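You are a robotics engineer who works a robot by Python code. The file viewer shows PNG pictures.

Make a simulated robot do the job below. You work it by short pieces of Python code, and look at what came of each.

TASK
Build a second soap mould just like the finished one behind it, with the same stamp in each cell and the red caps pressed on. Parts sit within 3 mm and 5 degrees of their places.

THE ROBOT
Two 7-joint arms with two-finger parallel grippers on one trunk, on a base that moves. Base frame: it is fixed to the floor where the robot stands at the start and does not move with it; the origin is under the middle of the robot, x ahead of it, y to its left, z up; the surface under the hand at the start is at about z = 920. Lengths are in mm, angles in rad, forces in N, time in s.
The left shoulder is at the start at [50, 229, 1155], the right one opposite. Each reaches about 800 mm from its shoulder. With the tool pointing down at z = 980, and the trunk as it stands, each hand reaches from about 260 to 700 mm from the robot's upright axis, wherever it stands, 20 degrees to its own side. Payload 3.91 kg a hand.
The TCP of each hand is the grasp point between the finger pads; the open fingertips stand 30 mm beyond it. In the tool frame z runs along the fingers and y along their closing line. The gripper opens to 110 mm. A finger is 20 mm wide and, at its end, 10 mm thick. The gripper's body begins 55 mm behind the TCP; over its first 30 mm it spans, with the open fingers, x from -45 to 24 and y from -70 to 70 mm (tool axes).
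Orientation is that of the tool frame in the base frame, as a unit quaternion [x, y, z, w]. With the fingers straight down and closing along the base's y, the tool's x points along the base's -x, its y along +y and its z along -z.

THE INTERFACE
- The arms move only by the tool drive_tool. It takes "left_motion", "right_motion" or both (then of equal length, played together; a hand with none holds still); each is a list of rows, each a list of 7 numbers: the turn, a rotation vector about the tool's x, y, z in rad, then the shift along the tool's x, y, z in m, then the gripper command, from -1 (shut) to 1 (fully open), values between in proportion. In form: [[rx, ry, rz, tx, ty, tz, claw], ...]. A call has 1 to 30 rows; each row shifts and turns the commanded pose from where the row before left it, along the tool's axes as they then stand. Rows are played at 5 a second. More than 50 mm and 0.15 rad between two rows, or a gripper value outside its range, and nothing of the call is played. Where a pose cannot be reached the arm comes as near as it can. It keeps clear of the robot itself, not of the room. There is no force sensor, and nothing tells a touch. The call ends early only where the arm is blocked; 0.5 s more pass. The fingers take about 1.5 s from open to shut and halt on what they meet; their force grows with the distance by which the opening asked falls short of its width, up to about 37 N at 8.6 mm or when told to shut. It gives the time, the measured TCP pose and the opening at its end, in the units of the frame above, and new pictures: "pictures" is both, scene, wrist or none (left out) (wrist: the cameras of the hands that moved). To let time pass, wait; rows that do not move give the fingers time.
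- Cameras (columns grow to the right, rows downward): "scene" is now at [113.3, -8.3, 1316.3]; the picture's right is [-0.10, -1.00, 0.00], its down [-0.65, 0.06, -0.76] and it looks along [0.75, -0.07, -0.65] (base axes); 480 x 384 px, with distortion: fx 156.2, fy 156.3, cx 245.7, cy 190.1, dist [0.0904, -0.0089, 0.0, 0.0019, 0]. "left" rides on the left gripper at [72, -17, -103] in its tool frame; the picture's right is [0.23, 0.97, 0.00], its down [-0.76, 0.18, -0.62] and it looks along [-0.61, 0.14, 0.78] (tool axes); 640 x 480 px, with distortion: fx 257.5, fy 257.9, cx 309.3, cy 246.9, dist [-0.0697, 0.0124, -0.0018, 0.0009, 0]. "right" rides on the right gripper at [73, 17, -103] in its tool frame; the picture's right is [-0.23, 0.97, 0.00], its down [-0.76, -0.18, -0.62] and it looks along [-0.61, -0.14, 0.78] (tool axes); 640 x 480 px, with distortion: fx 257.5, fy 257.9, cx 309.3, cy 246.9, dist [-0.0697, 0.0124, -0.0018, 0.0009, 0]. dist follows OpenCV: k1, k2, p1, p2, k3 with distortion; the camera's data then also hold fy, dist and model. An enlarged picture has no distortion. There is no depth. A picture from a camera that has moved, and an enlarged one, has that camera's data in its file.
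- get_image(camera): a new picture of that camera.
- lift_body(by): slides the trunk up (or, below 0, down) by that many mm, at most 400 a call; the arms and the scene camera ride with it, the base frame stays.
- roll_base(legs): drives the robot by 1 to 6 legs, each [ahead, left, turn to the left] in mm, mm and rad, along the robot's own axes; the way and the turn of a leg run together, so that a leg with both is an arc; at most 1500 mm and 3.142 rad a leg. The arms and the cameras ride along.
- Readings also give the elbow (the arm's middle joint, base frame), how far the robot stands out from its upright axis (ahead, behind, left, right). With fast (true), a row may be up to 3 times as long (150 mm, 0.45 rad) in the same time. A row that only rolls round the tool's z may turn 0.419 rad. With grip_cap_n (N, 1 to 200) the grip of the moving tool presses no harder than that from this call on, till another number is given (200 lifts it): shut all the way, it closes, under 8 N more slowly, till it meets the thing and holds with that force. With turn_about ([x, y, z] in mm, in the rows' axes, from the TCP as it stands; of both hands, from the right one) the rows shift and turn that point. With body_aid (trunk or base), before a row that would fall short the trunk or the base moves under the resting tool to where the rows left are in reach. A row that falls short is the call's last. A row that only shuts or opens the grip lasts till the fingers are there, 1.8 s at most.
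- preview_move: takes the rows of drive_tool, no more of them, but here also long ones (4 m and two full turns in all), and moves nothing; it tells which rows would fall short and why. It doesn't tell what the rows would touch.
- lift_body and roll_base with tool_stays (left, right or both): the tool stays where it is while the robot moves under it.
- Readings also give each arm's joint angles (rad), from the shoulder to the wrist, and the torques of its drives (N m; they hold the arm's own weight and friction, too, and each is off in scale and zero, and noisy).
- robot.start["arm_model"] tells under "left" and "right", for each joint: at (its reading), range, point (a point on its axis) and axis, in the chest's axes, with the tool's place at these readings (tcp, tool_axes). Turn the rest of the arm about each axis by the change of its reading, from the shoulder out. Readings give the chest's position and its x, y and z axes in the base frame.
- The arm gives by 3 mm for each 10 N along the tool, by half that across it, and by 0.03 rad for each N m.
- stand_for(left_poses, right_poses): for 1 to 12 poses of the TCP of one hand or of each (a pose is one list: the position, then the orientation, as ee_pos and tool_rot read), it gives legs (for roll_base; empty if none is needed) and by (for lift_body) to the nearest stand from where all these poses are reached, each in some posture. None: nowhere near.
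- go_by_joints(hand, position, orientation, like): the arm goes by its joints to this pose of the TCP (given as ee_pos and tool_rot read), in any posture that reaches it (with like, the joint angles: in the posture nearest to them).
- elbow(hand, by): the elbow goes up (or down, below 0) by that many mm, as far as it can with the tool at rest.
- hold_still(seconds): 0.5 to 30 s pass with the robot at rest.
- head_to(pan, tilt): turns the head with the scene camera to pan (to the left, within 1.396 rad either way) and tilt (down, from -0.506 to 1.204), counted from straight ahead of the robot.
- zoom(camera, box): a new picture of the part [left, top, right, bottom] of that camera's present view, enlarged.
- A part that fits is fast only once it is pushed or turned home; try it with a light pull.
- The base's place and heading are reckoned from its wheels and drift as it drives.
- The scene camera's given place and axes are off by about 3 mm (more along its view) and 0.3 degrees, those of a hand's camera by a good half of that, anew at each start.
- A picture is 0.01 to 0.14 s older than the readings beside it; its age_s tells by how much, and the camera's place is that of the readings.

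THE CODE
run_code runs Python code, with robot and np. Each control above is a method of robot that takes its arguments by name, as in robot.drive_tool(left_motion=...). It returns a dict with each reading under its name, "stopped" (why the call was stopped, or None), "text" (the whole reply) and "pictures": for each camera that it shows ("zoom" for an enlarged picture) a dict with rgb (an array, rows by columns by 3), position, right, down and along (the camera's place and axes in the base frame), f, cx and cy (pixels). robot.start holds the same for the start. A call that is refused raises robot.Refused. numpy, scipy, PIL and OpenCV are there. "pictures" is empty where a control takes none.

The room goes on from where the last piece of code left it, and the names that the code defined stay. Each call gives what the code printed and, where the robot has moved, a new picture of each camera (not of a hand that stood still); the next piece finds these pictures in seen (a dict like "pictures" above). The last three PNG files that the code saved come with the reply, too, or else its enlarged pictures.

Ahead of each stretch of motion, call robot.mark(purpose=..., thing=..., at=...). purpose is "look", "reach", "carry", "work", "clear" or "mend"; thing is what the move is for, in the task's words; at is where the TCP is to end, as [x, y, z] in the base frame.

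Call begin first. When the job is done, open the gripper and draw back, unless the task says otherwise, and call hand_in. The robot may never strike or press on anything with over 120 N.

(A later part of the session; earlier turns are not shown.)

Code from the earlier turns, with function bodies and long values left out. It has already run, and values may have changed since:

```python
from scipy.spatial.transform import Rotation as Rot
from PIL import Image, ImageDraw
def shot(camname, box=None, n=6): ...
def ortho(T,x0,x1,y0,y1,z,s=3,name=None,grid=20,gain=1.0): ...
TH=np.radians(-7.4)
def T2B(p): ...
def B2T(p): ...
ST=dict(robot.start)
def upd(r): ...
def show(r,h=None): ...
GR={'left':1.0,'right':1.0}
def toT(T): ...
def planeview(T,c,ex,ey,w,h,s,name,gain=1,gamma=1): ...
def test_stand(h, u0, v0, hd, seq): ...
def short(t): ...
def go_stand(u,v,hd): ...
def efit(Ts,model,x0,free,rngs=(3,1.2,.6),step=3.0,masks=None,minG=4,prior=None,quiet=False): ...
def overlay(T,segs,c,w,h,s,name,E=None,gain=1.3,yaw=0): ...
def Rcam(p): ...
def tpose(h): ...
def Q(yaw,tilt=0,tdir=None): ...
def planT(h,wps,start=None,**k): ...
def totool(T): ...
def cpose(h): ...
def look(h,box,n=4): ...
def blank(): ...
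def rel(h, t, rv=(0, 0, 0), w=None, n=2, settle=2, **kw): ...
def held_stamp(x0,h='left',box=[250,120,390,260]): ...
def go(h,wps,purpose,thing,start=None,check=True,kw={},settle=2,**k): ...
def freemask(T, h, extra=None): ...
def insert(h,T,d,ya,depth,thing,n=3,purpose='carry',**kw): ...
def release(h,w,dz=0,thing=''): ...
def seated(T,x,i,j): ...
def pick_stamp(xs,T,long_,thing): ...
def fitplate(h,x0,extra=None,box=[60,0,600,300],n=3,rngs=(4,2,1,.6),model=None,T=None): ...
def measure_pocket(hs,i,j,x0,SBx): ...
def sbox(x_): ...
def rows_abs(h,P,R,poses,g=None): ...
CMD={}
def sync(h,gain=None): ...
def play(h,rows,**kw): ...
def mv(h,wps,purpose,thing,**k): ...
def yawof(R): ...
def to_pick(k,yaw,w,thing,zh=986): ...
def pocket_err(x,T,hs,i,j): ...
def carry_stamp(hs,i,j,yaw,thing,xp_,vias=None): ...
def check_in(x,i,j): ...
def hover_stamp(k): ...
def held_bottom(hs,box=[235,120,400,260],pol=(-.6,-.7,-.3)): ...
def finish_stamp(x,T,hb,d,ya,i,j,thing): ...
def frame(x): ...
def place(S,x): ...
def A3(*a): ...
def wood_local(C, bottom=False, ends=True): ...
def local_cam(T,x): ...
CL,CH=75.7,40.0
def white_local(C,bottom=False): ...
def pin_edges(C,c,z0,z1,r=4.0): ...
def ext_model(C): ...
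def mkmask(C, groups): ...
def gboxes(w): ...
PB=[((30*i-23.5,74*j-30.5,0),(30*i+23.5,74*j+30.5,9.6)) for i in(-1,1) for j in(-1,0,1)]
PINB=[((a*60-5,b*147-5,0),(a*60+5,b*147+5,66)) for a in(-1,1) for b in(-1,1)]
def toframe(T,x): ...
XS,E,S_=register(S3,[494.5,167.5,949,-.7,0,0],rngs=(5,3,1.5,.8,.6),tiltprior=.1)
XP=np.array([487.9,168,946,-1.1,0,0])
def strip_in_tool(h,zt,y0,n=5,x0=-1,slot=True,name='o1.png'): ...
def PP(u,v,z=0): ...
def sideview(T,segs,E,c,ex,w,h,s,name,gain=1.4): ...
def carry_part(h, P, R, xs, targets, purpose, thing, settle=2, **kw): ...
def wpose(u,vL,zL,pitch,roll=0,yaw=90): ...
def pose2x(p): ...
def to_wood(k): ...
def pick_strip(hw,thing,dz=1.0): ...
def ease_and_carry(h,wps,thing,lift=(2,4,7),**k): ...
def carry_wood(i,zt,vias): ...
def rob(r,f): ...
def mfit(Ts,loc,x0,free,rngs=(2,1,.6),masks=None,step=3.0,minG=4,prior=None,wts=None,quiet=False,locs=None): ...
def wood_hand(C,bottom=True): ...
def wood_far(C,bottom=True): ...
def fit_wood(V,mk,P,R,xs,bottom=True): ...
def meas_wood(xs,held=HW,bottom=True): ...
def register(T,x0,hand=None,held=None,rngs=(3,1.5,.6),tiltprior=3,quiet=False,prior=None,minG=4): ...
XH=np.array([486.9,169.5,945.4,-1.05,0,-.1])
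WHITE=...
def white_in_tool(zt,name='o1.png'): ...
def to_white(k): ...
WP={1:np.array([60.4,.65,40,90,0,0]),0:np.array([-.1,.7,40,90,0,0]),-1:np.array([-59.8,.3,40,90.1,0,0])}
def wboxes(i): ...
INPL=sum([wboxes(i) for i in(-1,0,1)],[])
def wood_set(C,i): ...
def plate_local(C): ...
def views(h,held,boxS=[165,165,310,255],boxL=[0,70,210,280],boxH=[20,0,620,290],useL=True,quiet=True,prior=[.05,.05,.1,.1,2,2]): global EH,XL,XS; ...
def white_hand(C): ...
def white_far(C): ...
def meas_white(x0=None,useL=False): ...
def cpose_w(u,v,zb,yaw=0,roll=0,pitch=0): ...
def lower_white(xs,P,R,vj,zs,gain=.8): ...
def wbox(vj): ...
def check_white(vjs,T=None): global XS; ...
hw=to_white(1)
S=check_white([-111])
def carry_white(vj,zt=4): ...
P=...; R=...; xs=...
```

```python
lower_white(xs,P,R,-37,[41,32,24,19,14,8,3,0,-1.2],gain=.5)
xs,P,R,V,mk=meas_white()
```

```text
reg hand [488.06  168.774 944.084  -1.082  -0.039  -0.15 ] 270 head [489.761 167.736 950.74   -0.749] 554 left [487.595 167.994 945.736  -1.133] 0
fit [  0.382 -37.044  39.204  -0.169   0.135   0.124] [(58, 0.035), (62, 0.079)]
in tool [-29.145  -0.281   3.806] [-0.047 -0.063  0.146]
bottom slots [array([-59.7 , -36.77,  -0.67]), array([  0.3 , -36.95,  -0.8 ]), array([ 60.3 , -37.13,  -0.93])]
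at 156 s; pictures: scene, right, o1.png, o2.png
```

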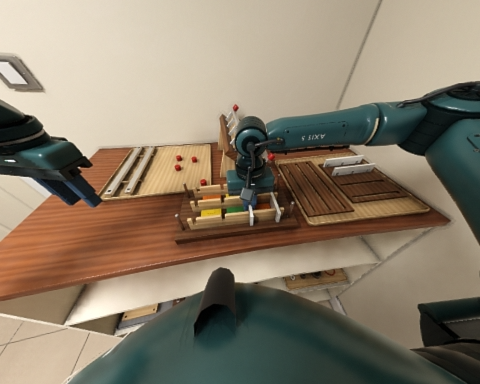

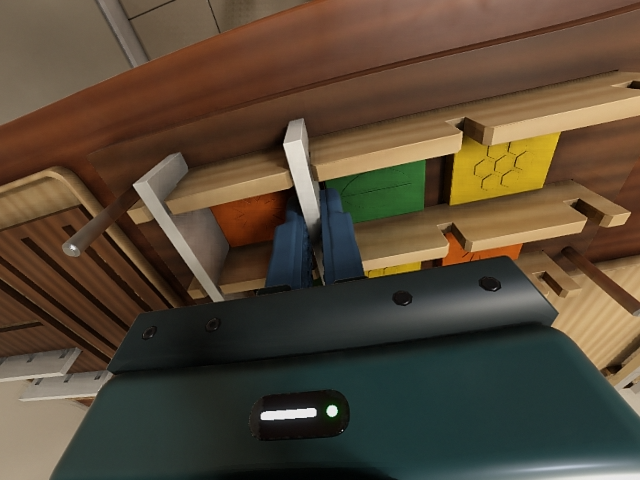

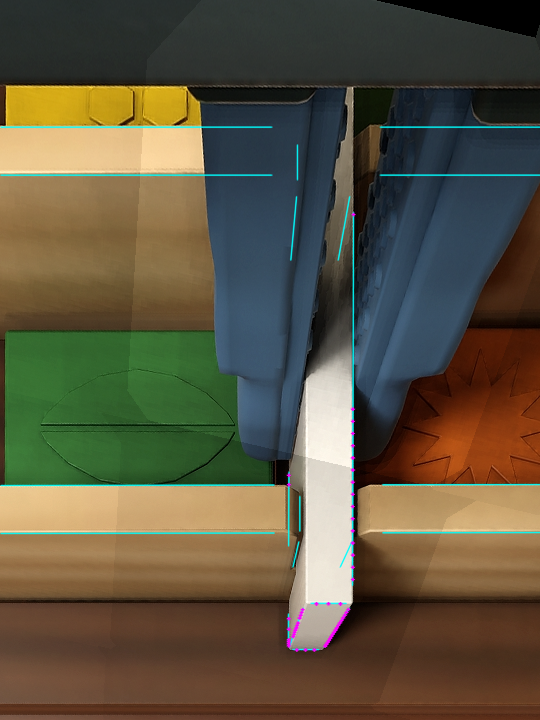

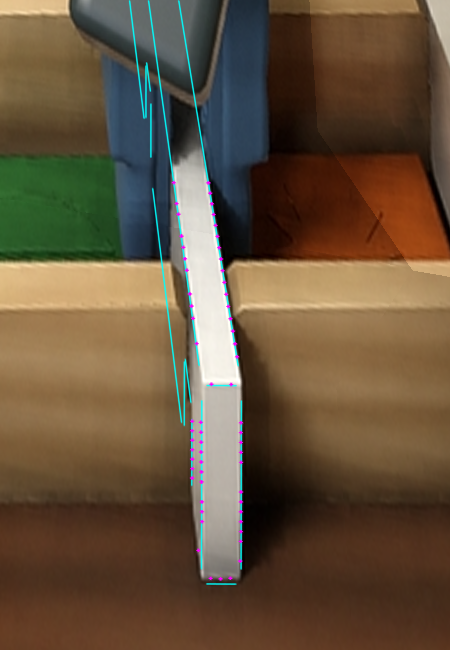

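```python
release('right',24,0,'white cross strip');INPL.append(wbox(-37))
WHITE[2][:2]+=[-.8,.5]
hw=to_white(2)
if abs(hw[1])<3 and abs(hw[3])<1 and abs(hw[0])<3.5:
    pick_strip(hw,'white cross strip',max(0,hw[2]-3.8))
    if 5<ST['right_width']<9:
        carry_white(37);xs,P,R,V,mk=meas_white()
```

```text
released 24.5
t 160.4 rows 19 err [ 0.316 -0.292  0.6  ] w 26.3 elbow [ 298. -270. 1177.] q [ 1.7   0.95 -1.8   1.06 -1.44  1.5  -1.49] chest z 1158.8
   sync diff [ 0.684 -0.733  0.658] [ 0.062 -0.098  0.279]
out [601.0, 295.0, 564.0, 533.0] right side at v -330.5259035167828
fit [ 0.    -0.267  4.715  0.223  0.     0.   ] n 20 med|r| 0.004 inl 1.00
Traceback (most recent call last):
  File "code84", line 9, in white_in_tool
    x,E2=efit(T,ms,x,[0],rngs=(3,1,.5),step=1.5,minG=2)
         ~~~~^^^^^^^^^^^^^^^^^^^^^^^^^^^^^^^^^^^^^^^^^^
  File "code19", line 47, in efit
    s_=least_squares(f,x[free],loss='cauchy',f_scale=max(rng/5,.12));x[free]=s_.x
  File "code19", line 45, in f
    z=x.copy();z[free]=y;r=eres(E,model(z))
                           ~~~~^^^^^^^^^^^^
  File "code19", line 35, in eres
    A=np.array([s[0] for s in segs],float)[I]-C;B=np.array([s[1] for s in segs],float)[I]-C
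      ~~~~~~~~~~~~~~~~~~~~~~~~~~~~~~~~~~~~^^^
IndexError: arrays used as indices must be of integer (or boolean) type
at 160 s; pictures: scene, right, 1305_zoom.png, 1306_zoom.png, 1307_zoom.png
```

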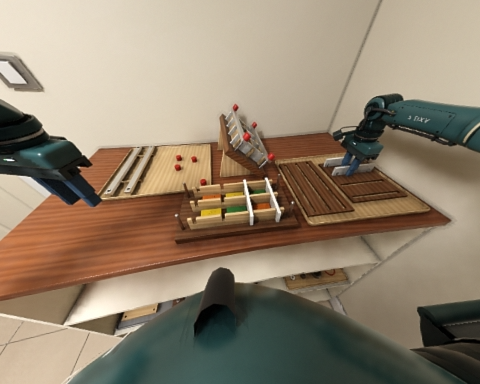

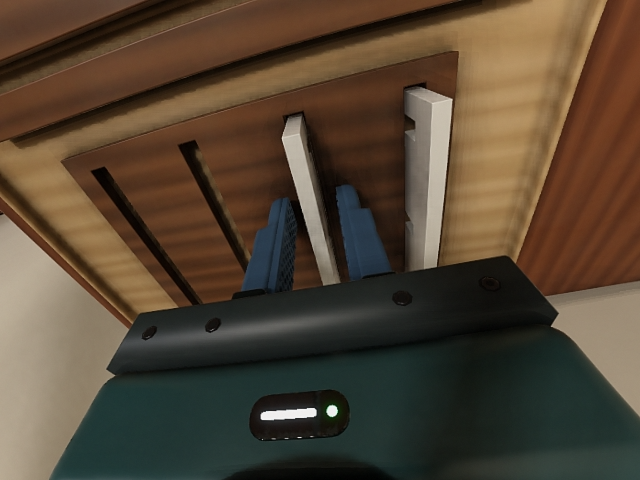

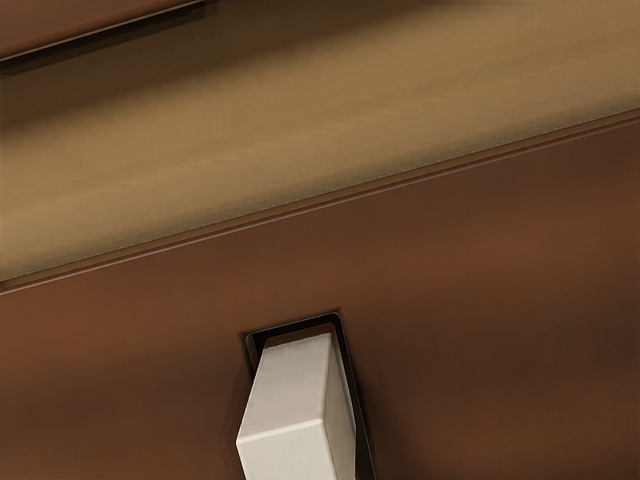

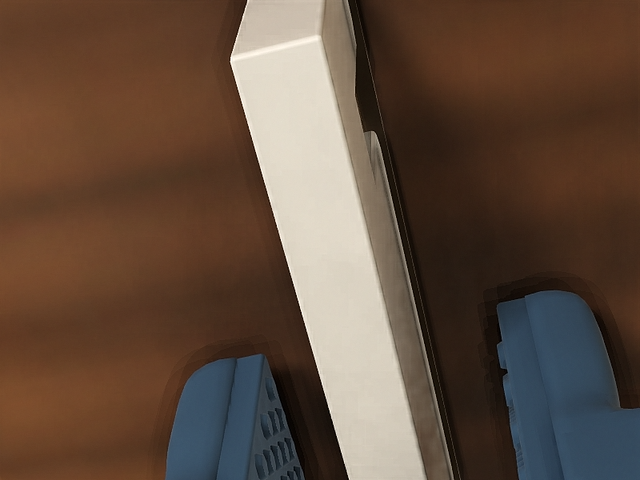

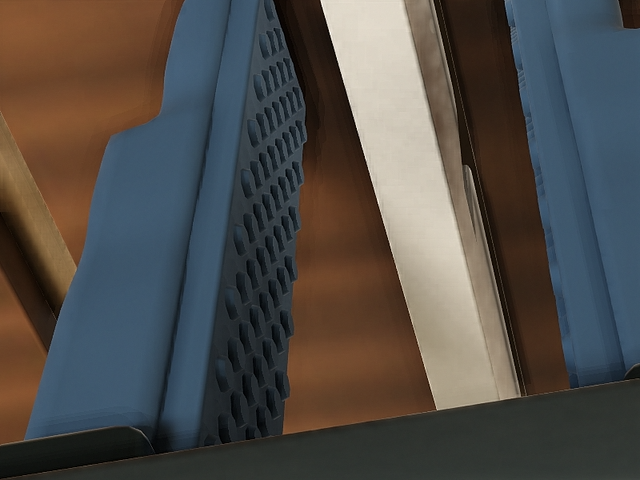

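```python
def white_in_tool(zt,name='o1.png'):
    T=totool(look('right',[250,60,350,290],5));C=T[0]['position']
    m=lambda x:place([(A3(-20,-4,0),A3(42,-4,0),A3(0,-1,0),-1)],x)
    ms=lambda x:place([(A3(45.7,-3,0),A3(45.7,3,0),A3(1,0,0),-1)],x)
    x,E=efit(T,m,[1,0,zt,0,0,0],[1,3],rngs=(3.5,1,.5),masks=[mkmask(C,[(np.zeros(3),Rot.identity(),gboxes(ST['right_width']))])])
    x,E2=efit(T,ms,x,[0],rngs=(4.5,1,.5),step=1.5,minG=2)
    overlay(T,m(x)+ms(x),[15,0,zt],120,50,6,name,E+E2,gain=1.0,yaw=90);return x
hw=white_in_tool(4.7,'o3.png')
if abs(hw[1])<3 and abs(hw[3])<1 and abs(hw[0])<4.5:
    hw[0]*=.75;pick_strip(hw,'white cross strip',max(0,hw[2]-3.8))
    if 5<ST['right_width']<9:
        carry_white(37);xs,P,R,V,mk=meas_white()
```

```text
fit [ 1.    -0.26   4.7    0.221  0.     0.   ] n 20 med|r| 0.002 inl 1.00
fit [ 3.231 -0.26   4.7    0.221  0.     0.   ] n 4 med|r| 0.003 inl 1.00
w 7.4
t 166.3 rows 24 w 7.3 elbow [ 401.  -89. 1234.] q [ 1.81  0.25 -1.65  1.72 -1.34  1.52 -1.68]
   sync diff [-0.779 -0.337 -0.127] [ 0.217  0.136 -0.017]
reg hand [487.55  168.192 943.83   -1.178  -0.027  -0.034] 349 head [489.768 167.822 950.777  -0.735] 606 left [487.595 167.994 945.736  -1.133] 0
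fit [-0.694 36.837 85.1   -0.045  0.175 -0.117] [(58, 0.056), (67, 0.055)]
in tool [-29.179  -0.118   3.958] [ 0.06  -0.3    0.077]
bottom slots [array([-60.61,  37.01,  44.98]), array([-0.61, 36.96, 45.1 ]), array([59.39, 36.91, 45.22])]
at 166 s; pictures: scene, right, o3.png, o1.png, o2.png
```

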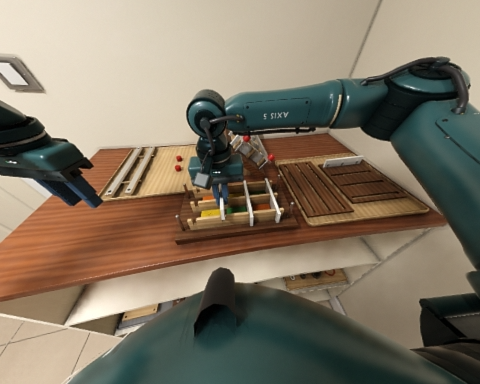

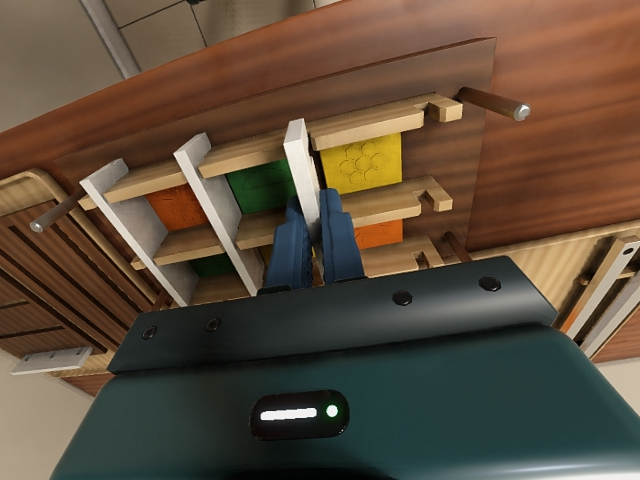

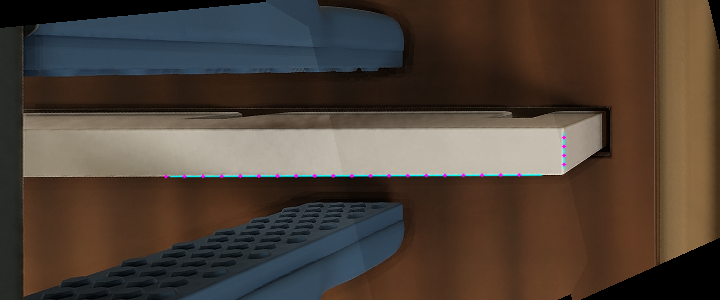

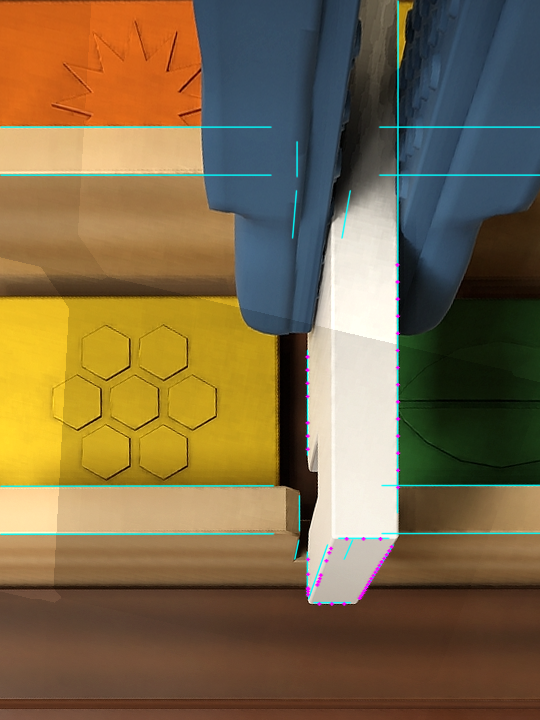

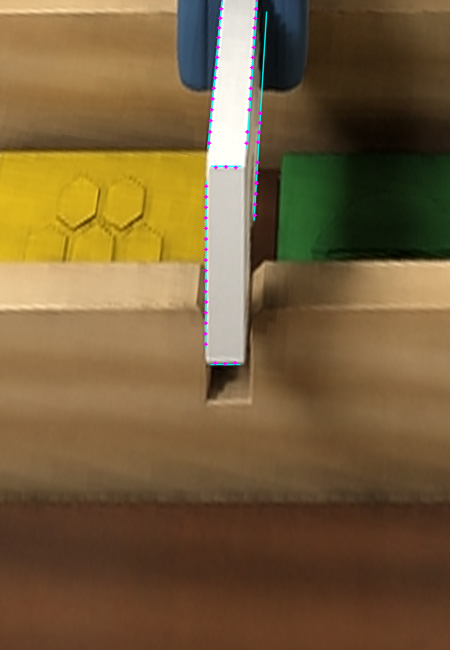

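```python
lower_white(xs,P,R,37,[41,32,24,19,14,8,3,0,-1.2],gain=.6)
xs,P,R,V,mk=meas_white()
```

```text
reg hand [487.987 167.674 944.777  -1.181  -0.005   0.221] 346 head [489.953 167.79  950.86   -0.835] 487 left [487.595 167.994 945.736  -1.133] 0
fit [ 1.092 37.942 38.413  0.013  0.153 -0.282] [(59, 0.024), (45, 0.069)]
in tool [-29.587  -0.341   5.666] [-0.077 -0.134  0.05 ]
bottom slots [array([-58.71,  38.04,  -1.88]), array([ 1.29, 38.05, -1.59]), array([61.29, 38.06, -1.29])]
at 169 s; pictures: scene, right, o1.png, o2.png
```

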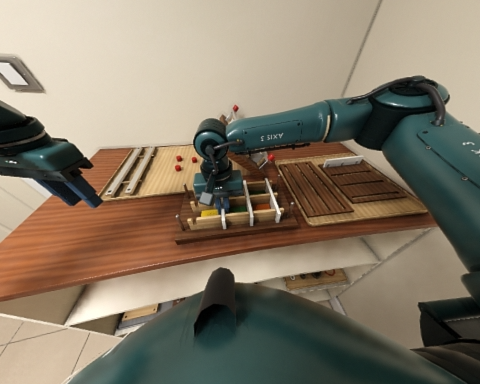

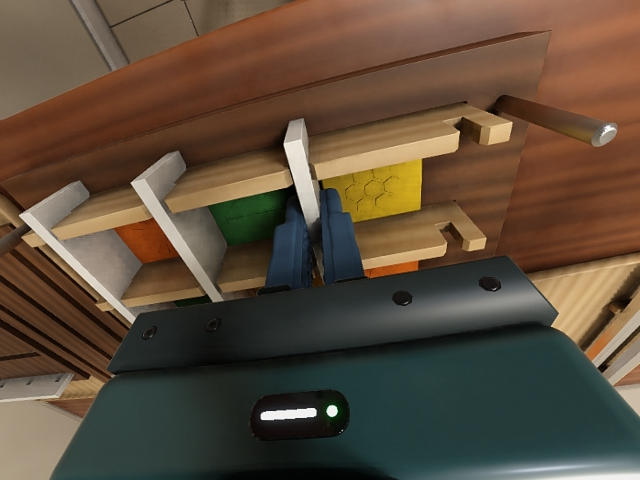

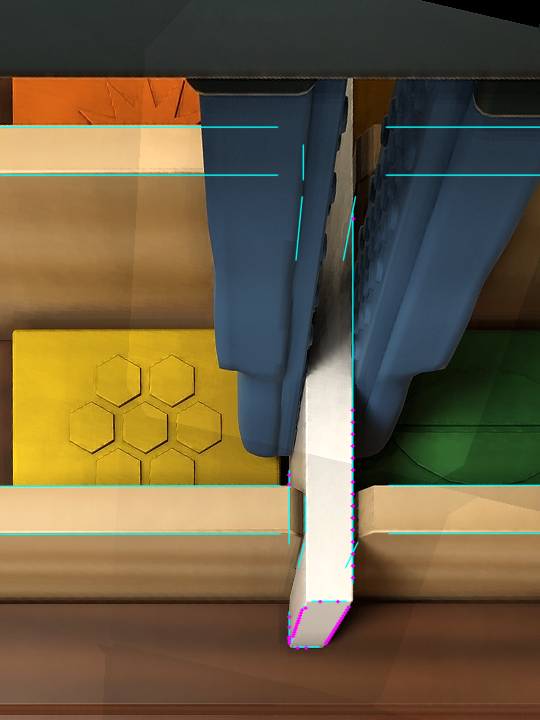

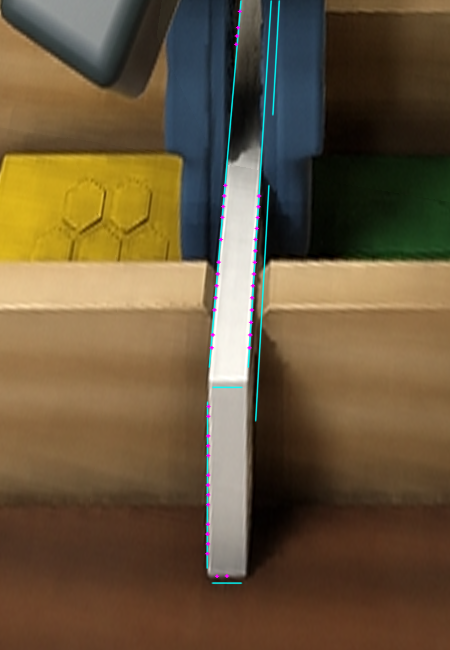

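```python
release('right',24,.8,'white cross strip');INPL.append(wbox(37))
WHITE[3][:2]+=[-1,2]
hw=to_white(3)
if abs(hw[1])<3 and abs(hw[3])<1 and abs(hw[0])<4.5:
    hw[0]*=.75;pick_strip(hw,'white cross strip',max(0,hw[2]-3.8))
    if 5<ST['right_width']<9:
        carry_white(111);xs,P,R,V,mk=meas_white(useL=True)
```

```text
released 24.2
t 173.5 rows 20 err [2.492 1.232 1.   ] w 26.0 elbow [ 366. -197. 1166.] q [ 1.64  0.63 -1.79  0.5  -1.39  1.53 -1.72] chest z 1153.5
   sync diff [1.588 1.307 0.091] [-0.066 -0.024 -0.001]
out [662.0, 295.0, 563.0, 503.0] right side at v -300.5259035167828
fit [ 1.    -0.752  3.183 -0.181  0.     0.   ] n 20 med|r| 0.002 inl 1.00
fit [ 0.752 -0.752  3.183 -0.181  0.     0.   ] n 4 med|r| 0.001 inl 1.00
w 6.8
t 179.9 rows 26 w 6.8 elbow [ 405.  -11. 1241.] q [ 1.86  0.   -1.68  1.47 -1.27  1.5  -1.68]
   sync diff [1.221 0.426 0.25 ] [-0.142  0.076 -0.185]
reg hand [486.161 167.879 944.828  -1.112  -0.056   0.016] 424 head [489.907 167.709 950.782  -0.843] 582 left [487.684 168.05  945.821  -1.117] 210
fit [  3.08  111.746  84.815  -0.276  -0.248  -0.228] [(59, 0.056), (71, 0.19), (144, 0.088)]
in tool [-30.18   -0.026   4.147] [ 0.139 -0.253  0.136]
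bottom slots [array([-56.76, 111.86,  44.58]), array([  3.24, 111.57,  44.82]), array([ 63.24, 111.28,  45.05])]
at 180 s; pictures: scene, right, o1.png, o2.png
```

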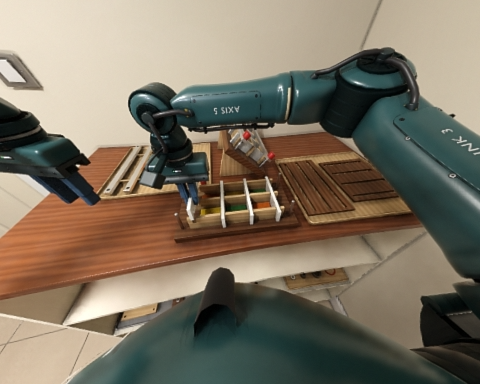

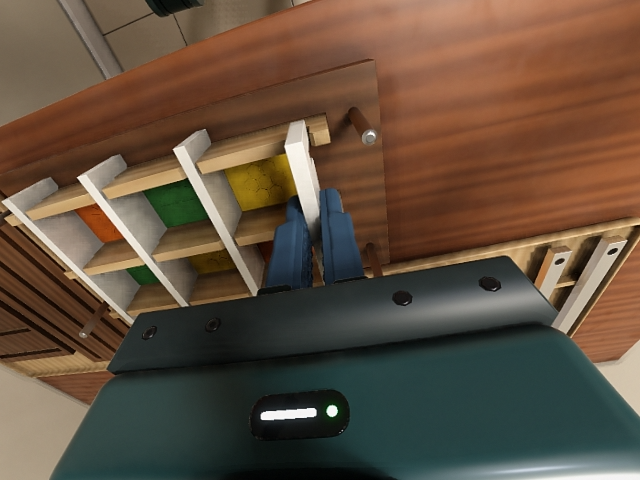

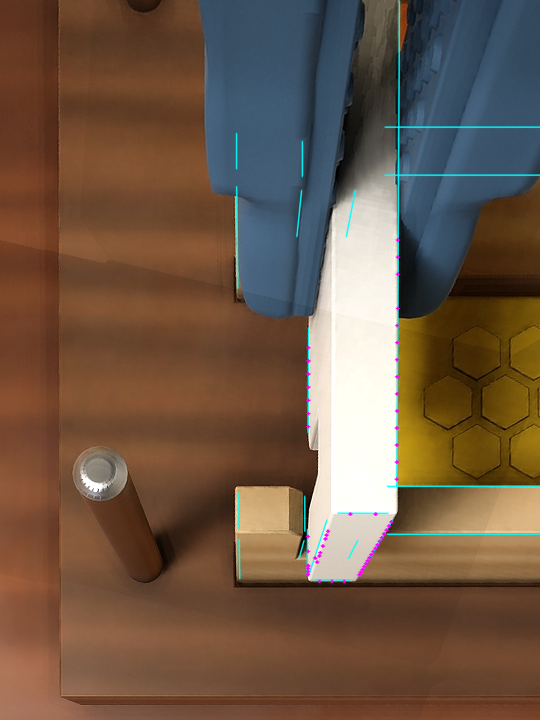

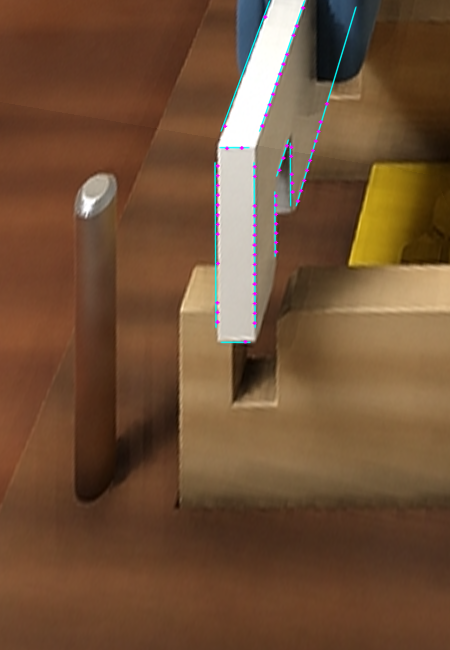

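```python
WP[-1][1]=.7
lower_white(xs,P,R,111.15,[43,35,27,23],gain=.85)
xs,P,R,V,mk=meas_white(useL=True)
c,Rs=frame(xs);b=c+Rs.apply([0,0,-CH])
if abs(b[0]-.2)<1.3 and abs(b[1]-111.7)<1.3 and abs(xs[3])<.7:
    lower_white(xs,P,R,111.15,[19,15,9,4,0.5,-1.5],gain=.5)
    xs,P,R,V,mk=meas_white(useL=True)
```

```text
reg hand [487.987 168.187 945.975  -1.151  -0.047   0.017] 418 head [489.997 167.623 950.814  -0.832] 574 left [487.697 167.985 945.818  -1.122] 201
fit [ -0.695 111.964  62.502   0.237  -0.218  -0.159] [(56, 0.054), (66, 0.099), (129, 0.05)]
in tool [-30.145  -0.076   4.258] [ 0.1   -0.146  0.158]
bottom slots [array([-60.58, 111.56,  22.34]), array([ -0.58, 111.81,  22.5 ]), array([ 59.42, 112.06,  22.67])]
reg hand [487.326 168.449 945.348  -1.064  -0.013   0.001] 293 head [489.877 167.752 950.86   -0.75 ] 565 left [488.082 167.917 945.477  -1.06 ] 204
fit [ -0.263 112.303  40.574   0.071  -0.307  -0.462] [(53, 0.068), (51, 0.134), (108, 0.097)]
in tool [-30.066  -0.033   4.072] [ 0.104 -0.292  0.118]
bottom slots [array([-59.94, 112.01,   0.09]), array([  0.06, 112.09,   0.58]), array([ 60.06, 112.17,   1.06])]
at 183 s; pictures: scene, right, o1.png, o2.png
```

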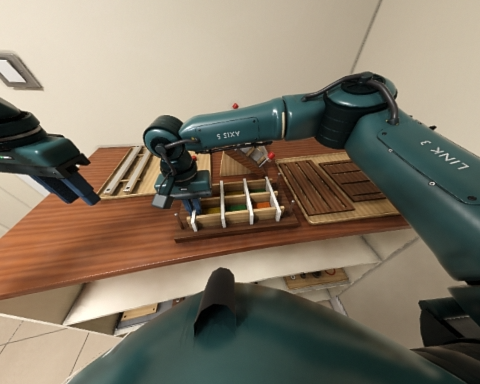

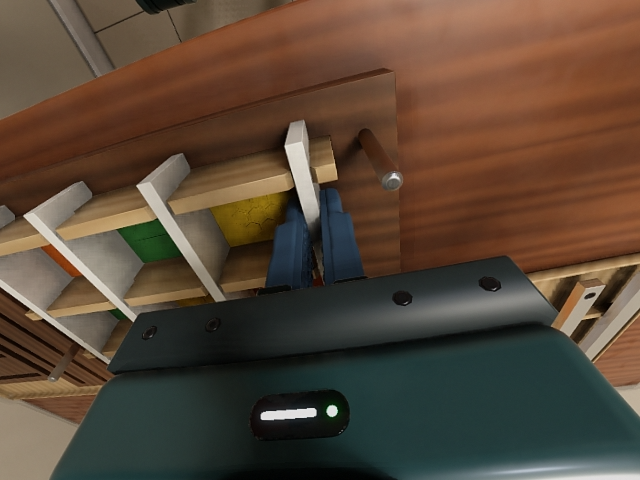

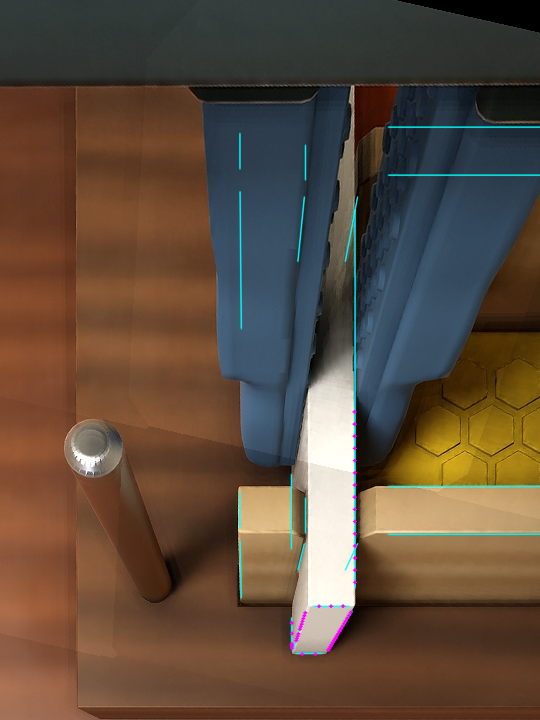

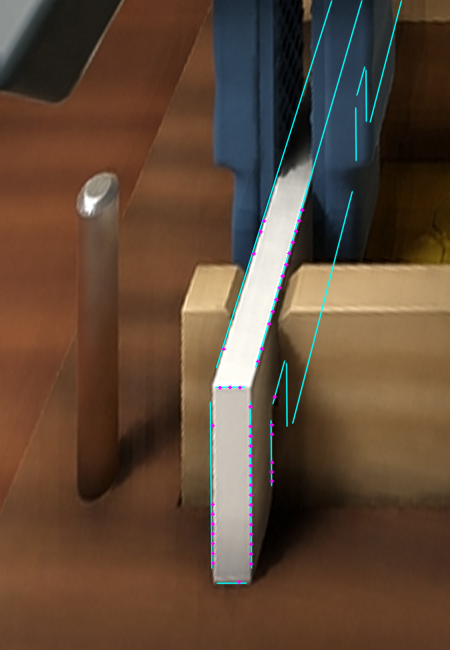

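```python
seq=[(761,527,1030,0),(761,527,962,0),(761,527,1060,0),(640,420,1070,-45),(546,176,1070,-90),(546,176,1010,-90),(546,176,1060,-90),(761,583,1030,0),(761,583,962,0),(761,583,1060,0),(426,176,1070,-90),(426,176,1010,-90)]
seq2=[(761,527,1030,0),(815,398,965,-30),(700,380,1060,-30),(546,29,1060,-30),(546,29,1030,-30),(540,280,1060,-30),(622,283,965,-30),(622,283,1060,-30),(426,323,1060,-30),(426,323,1030,-30),(426,29,1060,-30)]
for st_ in((53,380,-50),(53,400,-55)):
    print(st_,short(test_stand('left',*st_,seq)),'|',short(test_stand('left',*st_,seq2)))
release('right',24,.8,'white cross strip');INPL.append(wbox(111))
x_,y_,th=ST['robot x, y, heading'];Rb=Rot.from_euler('z',th-TH);b0=B2T([x_,y_,0]);ST_B=(53,385,-52)
Rs_=Rot.from_euler('z',ST_B[2],degrees=True)
P,R=CMD['right']
rr=planT('right',[(P+[0,0,45],R,None),(P+[-10,-25,95],R,None),(Rb.apply([410,-130,1130])+b0,Rb*Q(0),50)],start=CMD['right'])
pl=Rb.apply(Rs_.inv().apply([757-ST_B[0],522-ST_B[1],1045]))+b0
rl=planT('left',[(pl,Rb*Rs_.inv()*Q(0),34)])
n=max(len(rl),len(rr));rl+=[[0,0,0,0,0,0,rl[-1][6]]]*(n-len(rl));rr+=[[0,0,0,0,0,0,rr[-1][6]]]*(n-len(rr))
t=robot.preview_move(left_motion=rl,right_motion=rr)['text'];print(n,t,pl)
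if t.startswith('every'):
    robot.mark(purpose='clear',thing='white cross strips',at=T2B(Rb.apply([410,-130,1130])+b0).tolist())
    r=upd(robot.drive_tool(left_motion=rl,right_motion=rr));GR['left']=rl[-1][6];GR['right']=rr[-1][6];show(r);CMD.clear()
    S=check_white([-111,-37,37,111])
    for i in(-1,0,1): WP[i],_,_=mfit([S],lambda C:wood_local(C,False),WP[i],[1,2,5],rngs=(1,.6),masks=[mkmask(S[0]['position'],[(np.zeros(3),Rot.identity(),PINB+[b for b in INPL if b not in wboxes(i)])])])
    overlay(S,[],[0,0,40],340,220,3.5,'o1.png',gain=1.0)
```

```text
(53, 380, -50) left hand would fall short: row 11, 12 (row 11: the arm would meet the other arm; short by 21.0 mm and 0.07 rad; the last pose is in reach with the trunk moved by -150.0 mm; with body_aid the robot looks for a place from which the | left hand would fall short: row 11 (row 11: the arm would meet the other arm; short by 179.0 mm and 0.0 rad; the last pose is in reach with the trunk moved by -50.0 mm; with body_aid the robot looks for a place from which the rows
(53, 400, -55) left hand would fall short: row 11, 12 (row 11: the arm would meet the other arm; short by 5.0 mm and 0.017 rad; another posture of the arm reaches the last pose; with body_aid the robot looks for a place from which the rows are i | left hand would fall short: row 11 (row 11: the arm would meet the other arm; short by 155.0 mm and 0.0 rad; another posture of the arm reaches the last pose; with body_aid the robot looks for a place from which the rows are in re
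released 24.1
12 every row is in reach [ 390.658  838.344 1045.   ]
stopped: None t 186.6
left [ 492.4  779.1 1044.2] yaw,ry,rx [43.794 -0.021  0.255] w 35.1 elbow [208.1, 716.6, 1161.0] q [1.477, 1.618, -1.222, 1.351, 1.513, -1.82, 0.623]
right [ 472.8    8.1 1132.6] yaw,ry,rx [-8.376 -0.212 -0.245] w 49.5 elbow [314.4, -239.6, 1264.2] q [2.002, 0.634, -1.564, 1.799, -1.175, 1.742, -1.932]
base [84.5, 193.2, -0.139] out [457.0, 295.0, 691.0, 455.0] chest [82.6, 190.3, 1154.4]
fit [   0.444 -109.745   40.271   -0.038   -0.116    0.132] [(188, 0.028)]
fit [  0.425 -36.568  39.968  -0.077  -0.085  -0.111] [(201, 0.025)]
fit [ 0.639 38.186 40.111 -0.013  0.028 -0.251] [(158, 0.04)]
fit [  0.74  112.253  39.044   0.063   0.024  -0.358] [(188, 0.056)]
fit [-59.8     0.599  40.147  90.1     0.     -0.091] [(141, 0.037)]
fit [-0.1    0.752 40.43  90.     0.     0.032] [(128, 0.043)]
fit [60.4    0.695 39.977 90.     0.     0.041] [(121, 0.054)]
at 187 s; pictures: scene, right, left, o1.png
```

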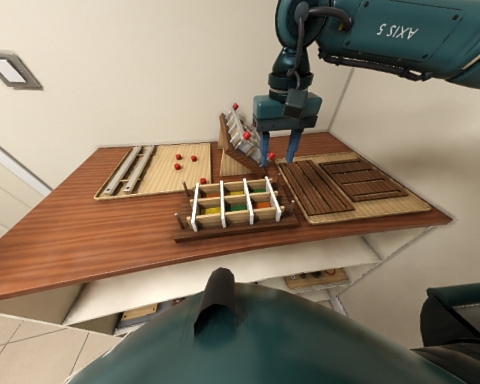

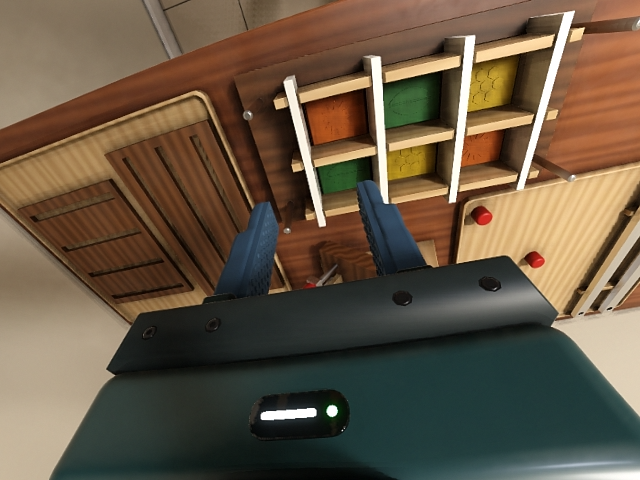

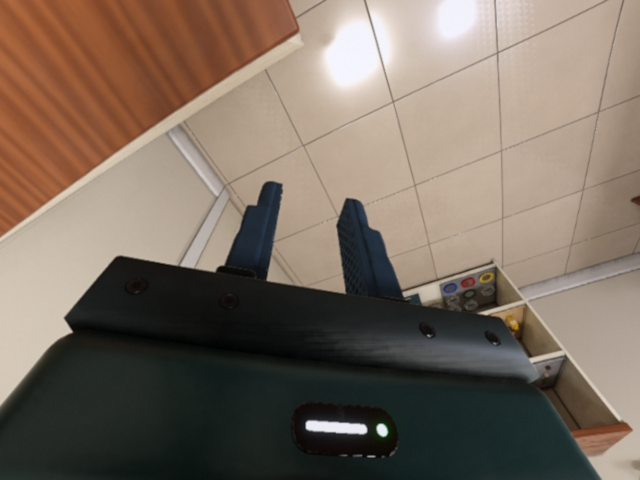

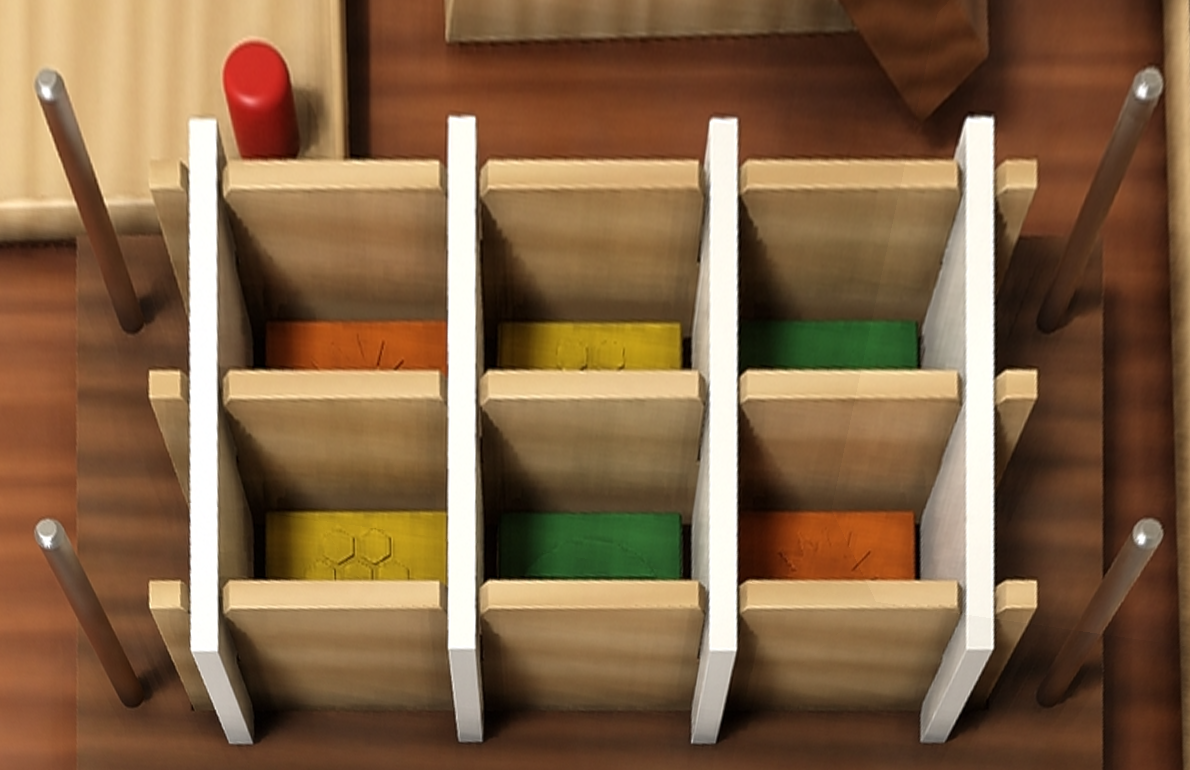

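```python
H=look('right',[225,10,640,250],4);xh,E,_=register(H,XH,hand=(H[0]['P'],H[0]['R'],50),rngs=(3,2,1,.6),prior=[.05,.05,.1,.1,2,2]);Hp=toframe(H,xh);RTOP=Hp
for T_,nm in((Hp,'o1.png'),(S,'o2.png')):
    ims=[]
    for a,b in((-1,1),(1,1),(1,-1),(-1,-1)):
        c=A3(60*a,147*b,58);d=T_[0]['position']-c;d[2]=0;d/=np.linalg.norm(d)
        ims.append(planeview(T_,c,np.cross(A3(0,0,1),d),A3(0,0,1),20,40,12,None));print(nm,a,b,'elev',np.degrees(np.arctan2(T_[0]['position'][2]-65,np.hypot(*(T_[0]['position']-c)[:2]))).round(1))
    Image.fromarray(np.hstack(ims)).save(nm)
print(short(test_stand('left',*ST_B,seq)),'|',short(test_stand('left',*ST_B,seq2)))
```

```text
fit [488.663 167.954 944.509  -1.163   0.082   0.175] [(593, 0.074)]
o1.png -1 1 elev 43.8
o1.png 1 1 elev 39.0
o1.png 1 -1 elev 53.8
o1.png -1 -1 elev 72.9
o2.png -1 1 elev 45.6
o2.png 1 1 elev 36.5
o2.png 1 -1 elev 35.8
o2.png -1 -1 elev 44.2
every row is in reach | every row is in reach
at 187 s; pictures: scene, o1.png, o2.png
```

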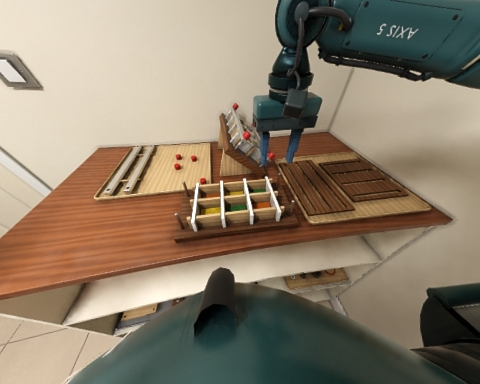

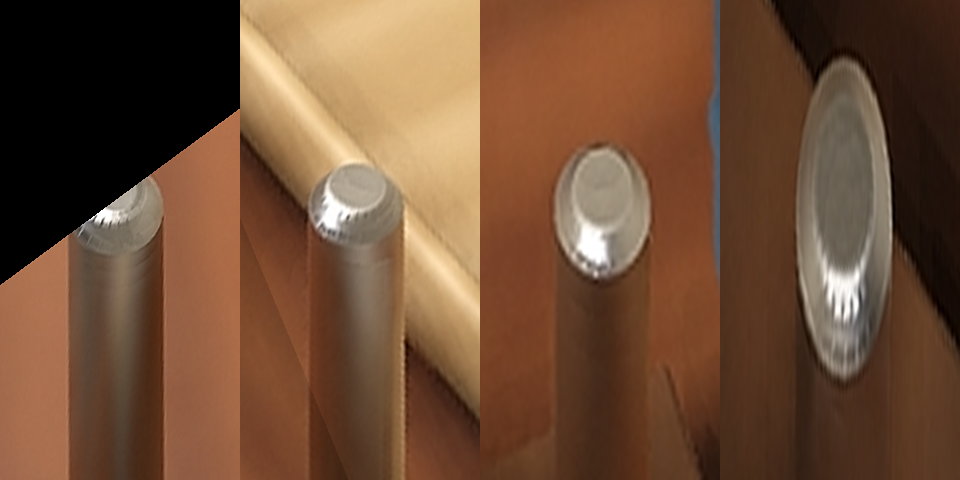

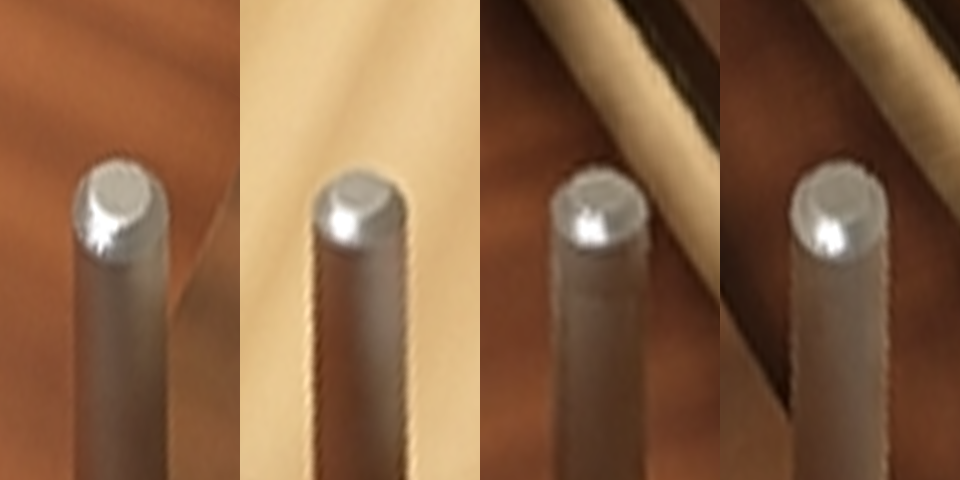

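```python
robot.mark(purpose='reach',thing='clamp bar',at=T2B([757,522,1045]).tolist())
r=go_stand(*ST_B);show(r)
r=upd(robot.head_to(pan=0.45,tilt=0.72))
print(B2T([*ST['robot x, y, heading'][:2],0]),np.degrees(ST['robot x, y, heading'][2]-TH),tpose('right')[0],tpose('left')[0])
```

```text
leg [-89.08378930545464, 166.57664012755657, -0.8977255756846318]
stopped: None t 189.5
left [ 812.2  420.3 1044.4] yaw,ry,rx [-7.453 -0.129  0.221] w 35.1 elbow [590.6, 604.4, 1161.2] q [1.477, 1.618, -1.22, 1.353, 1.513, -1.822, 0.625]
right [ 200.   -47.4 1133.1] yaw,ry,rx [-59.333   0.014  -0.256] w 49.5 elbow [-90.0, -79.7, 1264.2] q [2.002, 0.634, -1.564, 1.799, -1.175, 1.742, -1.932]
base [99.1, 373.5, -1.026] out [457.0, 295.0, 691.0, 455.0] chest [95.6, 371.0, 1153.5]
[ 50.144 383.351   0.   ] -51.500061339448635 [ 204.413  -21.048 1133.1  ] [ 751.402  521.42  1044.4  ]
at 191 s; pictures: scene, right, left
```

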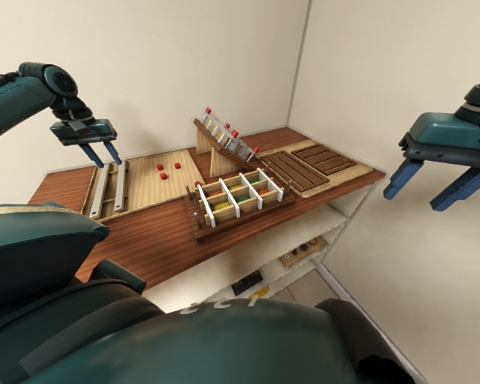

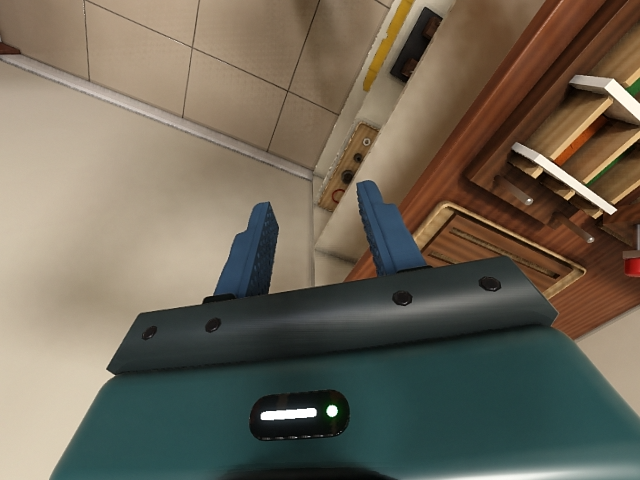

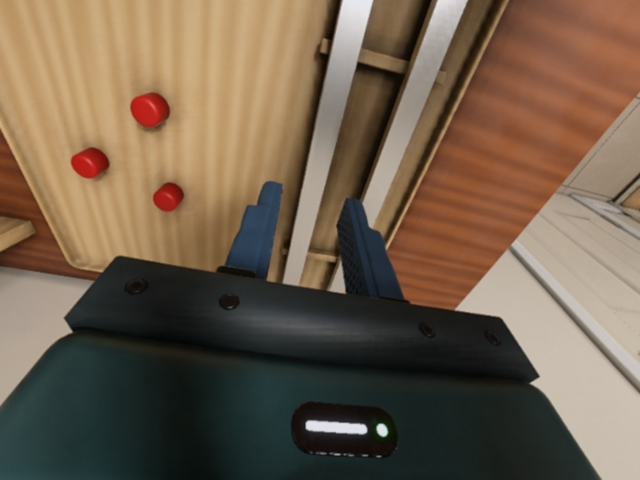

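```python
S5=toT(shot('scene',[75,140,305,250],6));L5=look('left',[40,0,520,300],4);R5=look('right',[450,40,640,270],5)
ortho(S5,380,940,-20,640,947,1.6,'o1.png',20,1.1);ortho(L5,640,920,290,640,947,3,'o2.png',20,1.1);ortho(R5,380,640,-30,230,986,3,'o3.png',20,1.1);
print(S5[0]['position'],L5[0]['position'],R5[0]['position'])
```

```text
[ 142.514  321.231 1314.9  ] [ 680.11   502.815 1145.596] [ 168.558   46.234 1236.599]
at 191 s; pictures: o1.png, o2.png, o3.png
```

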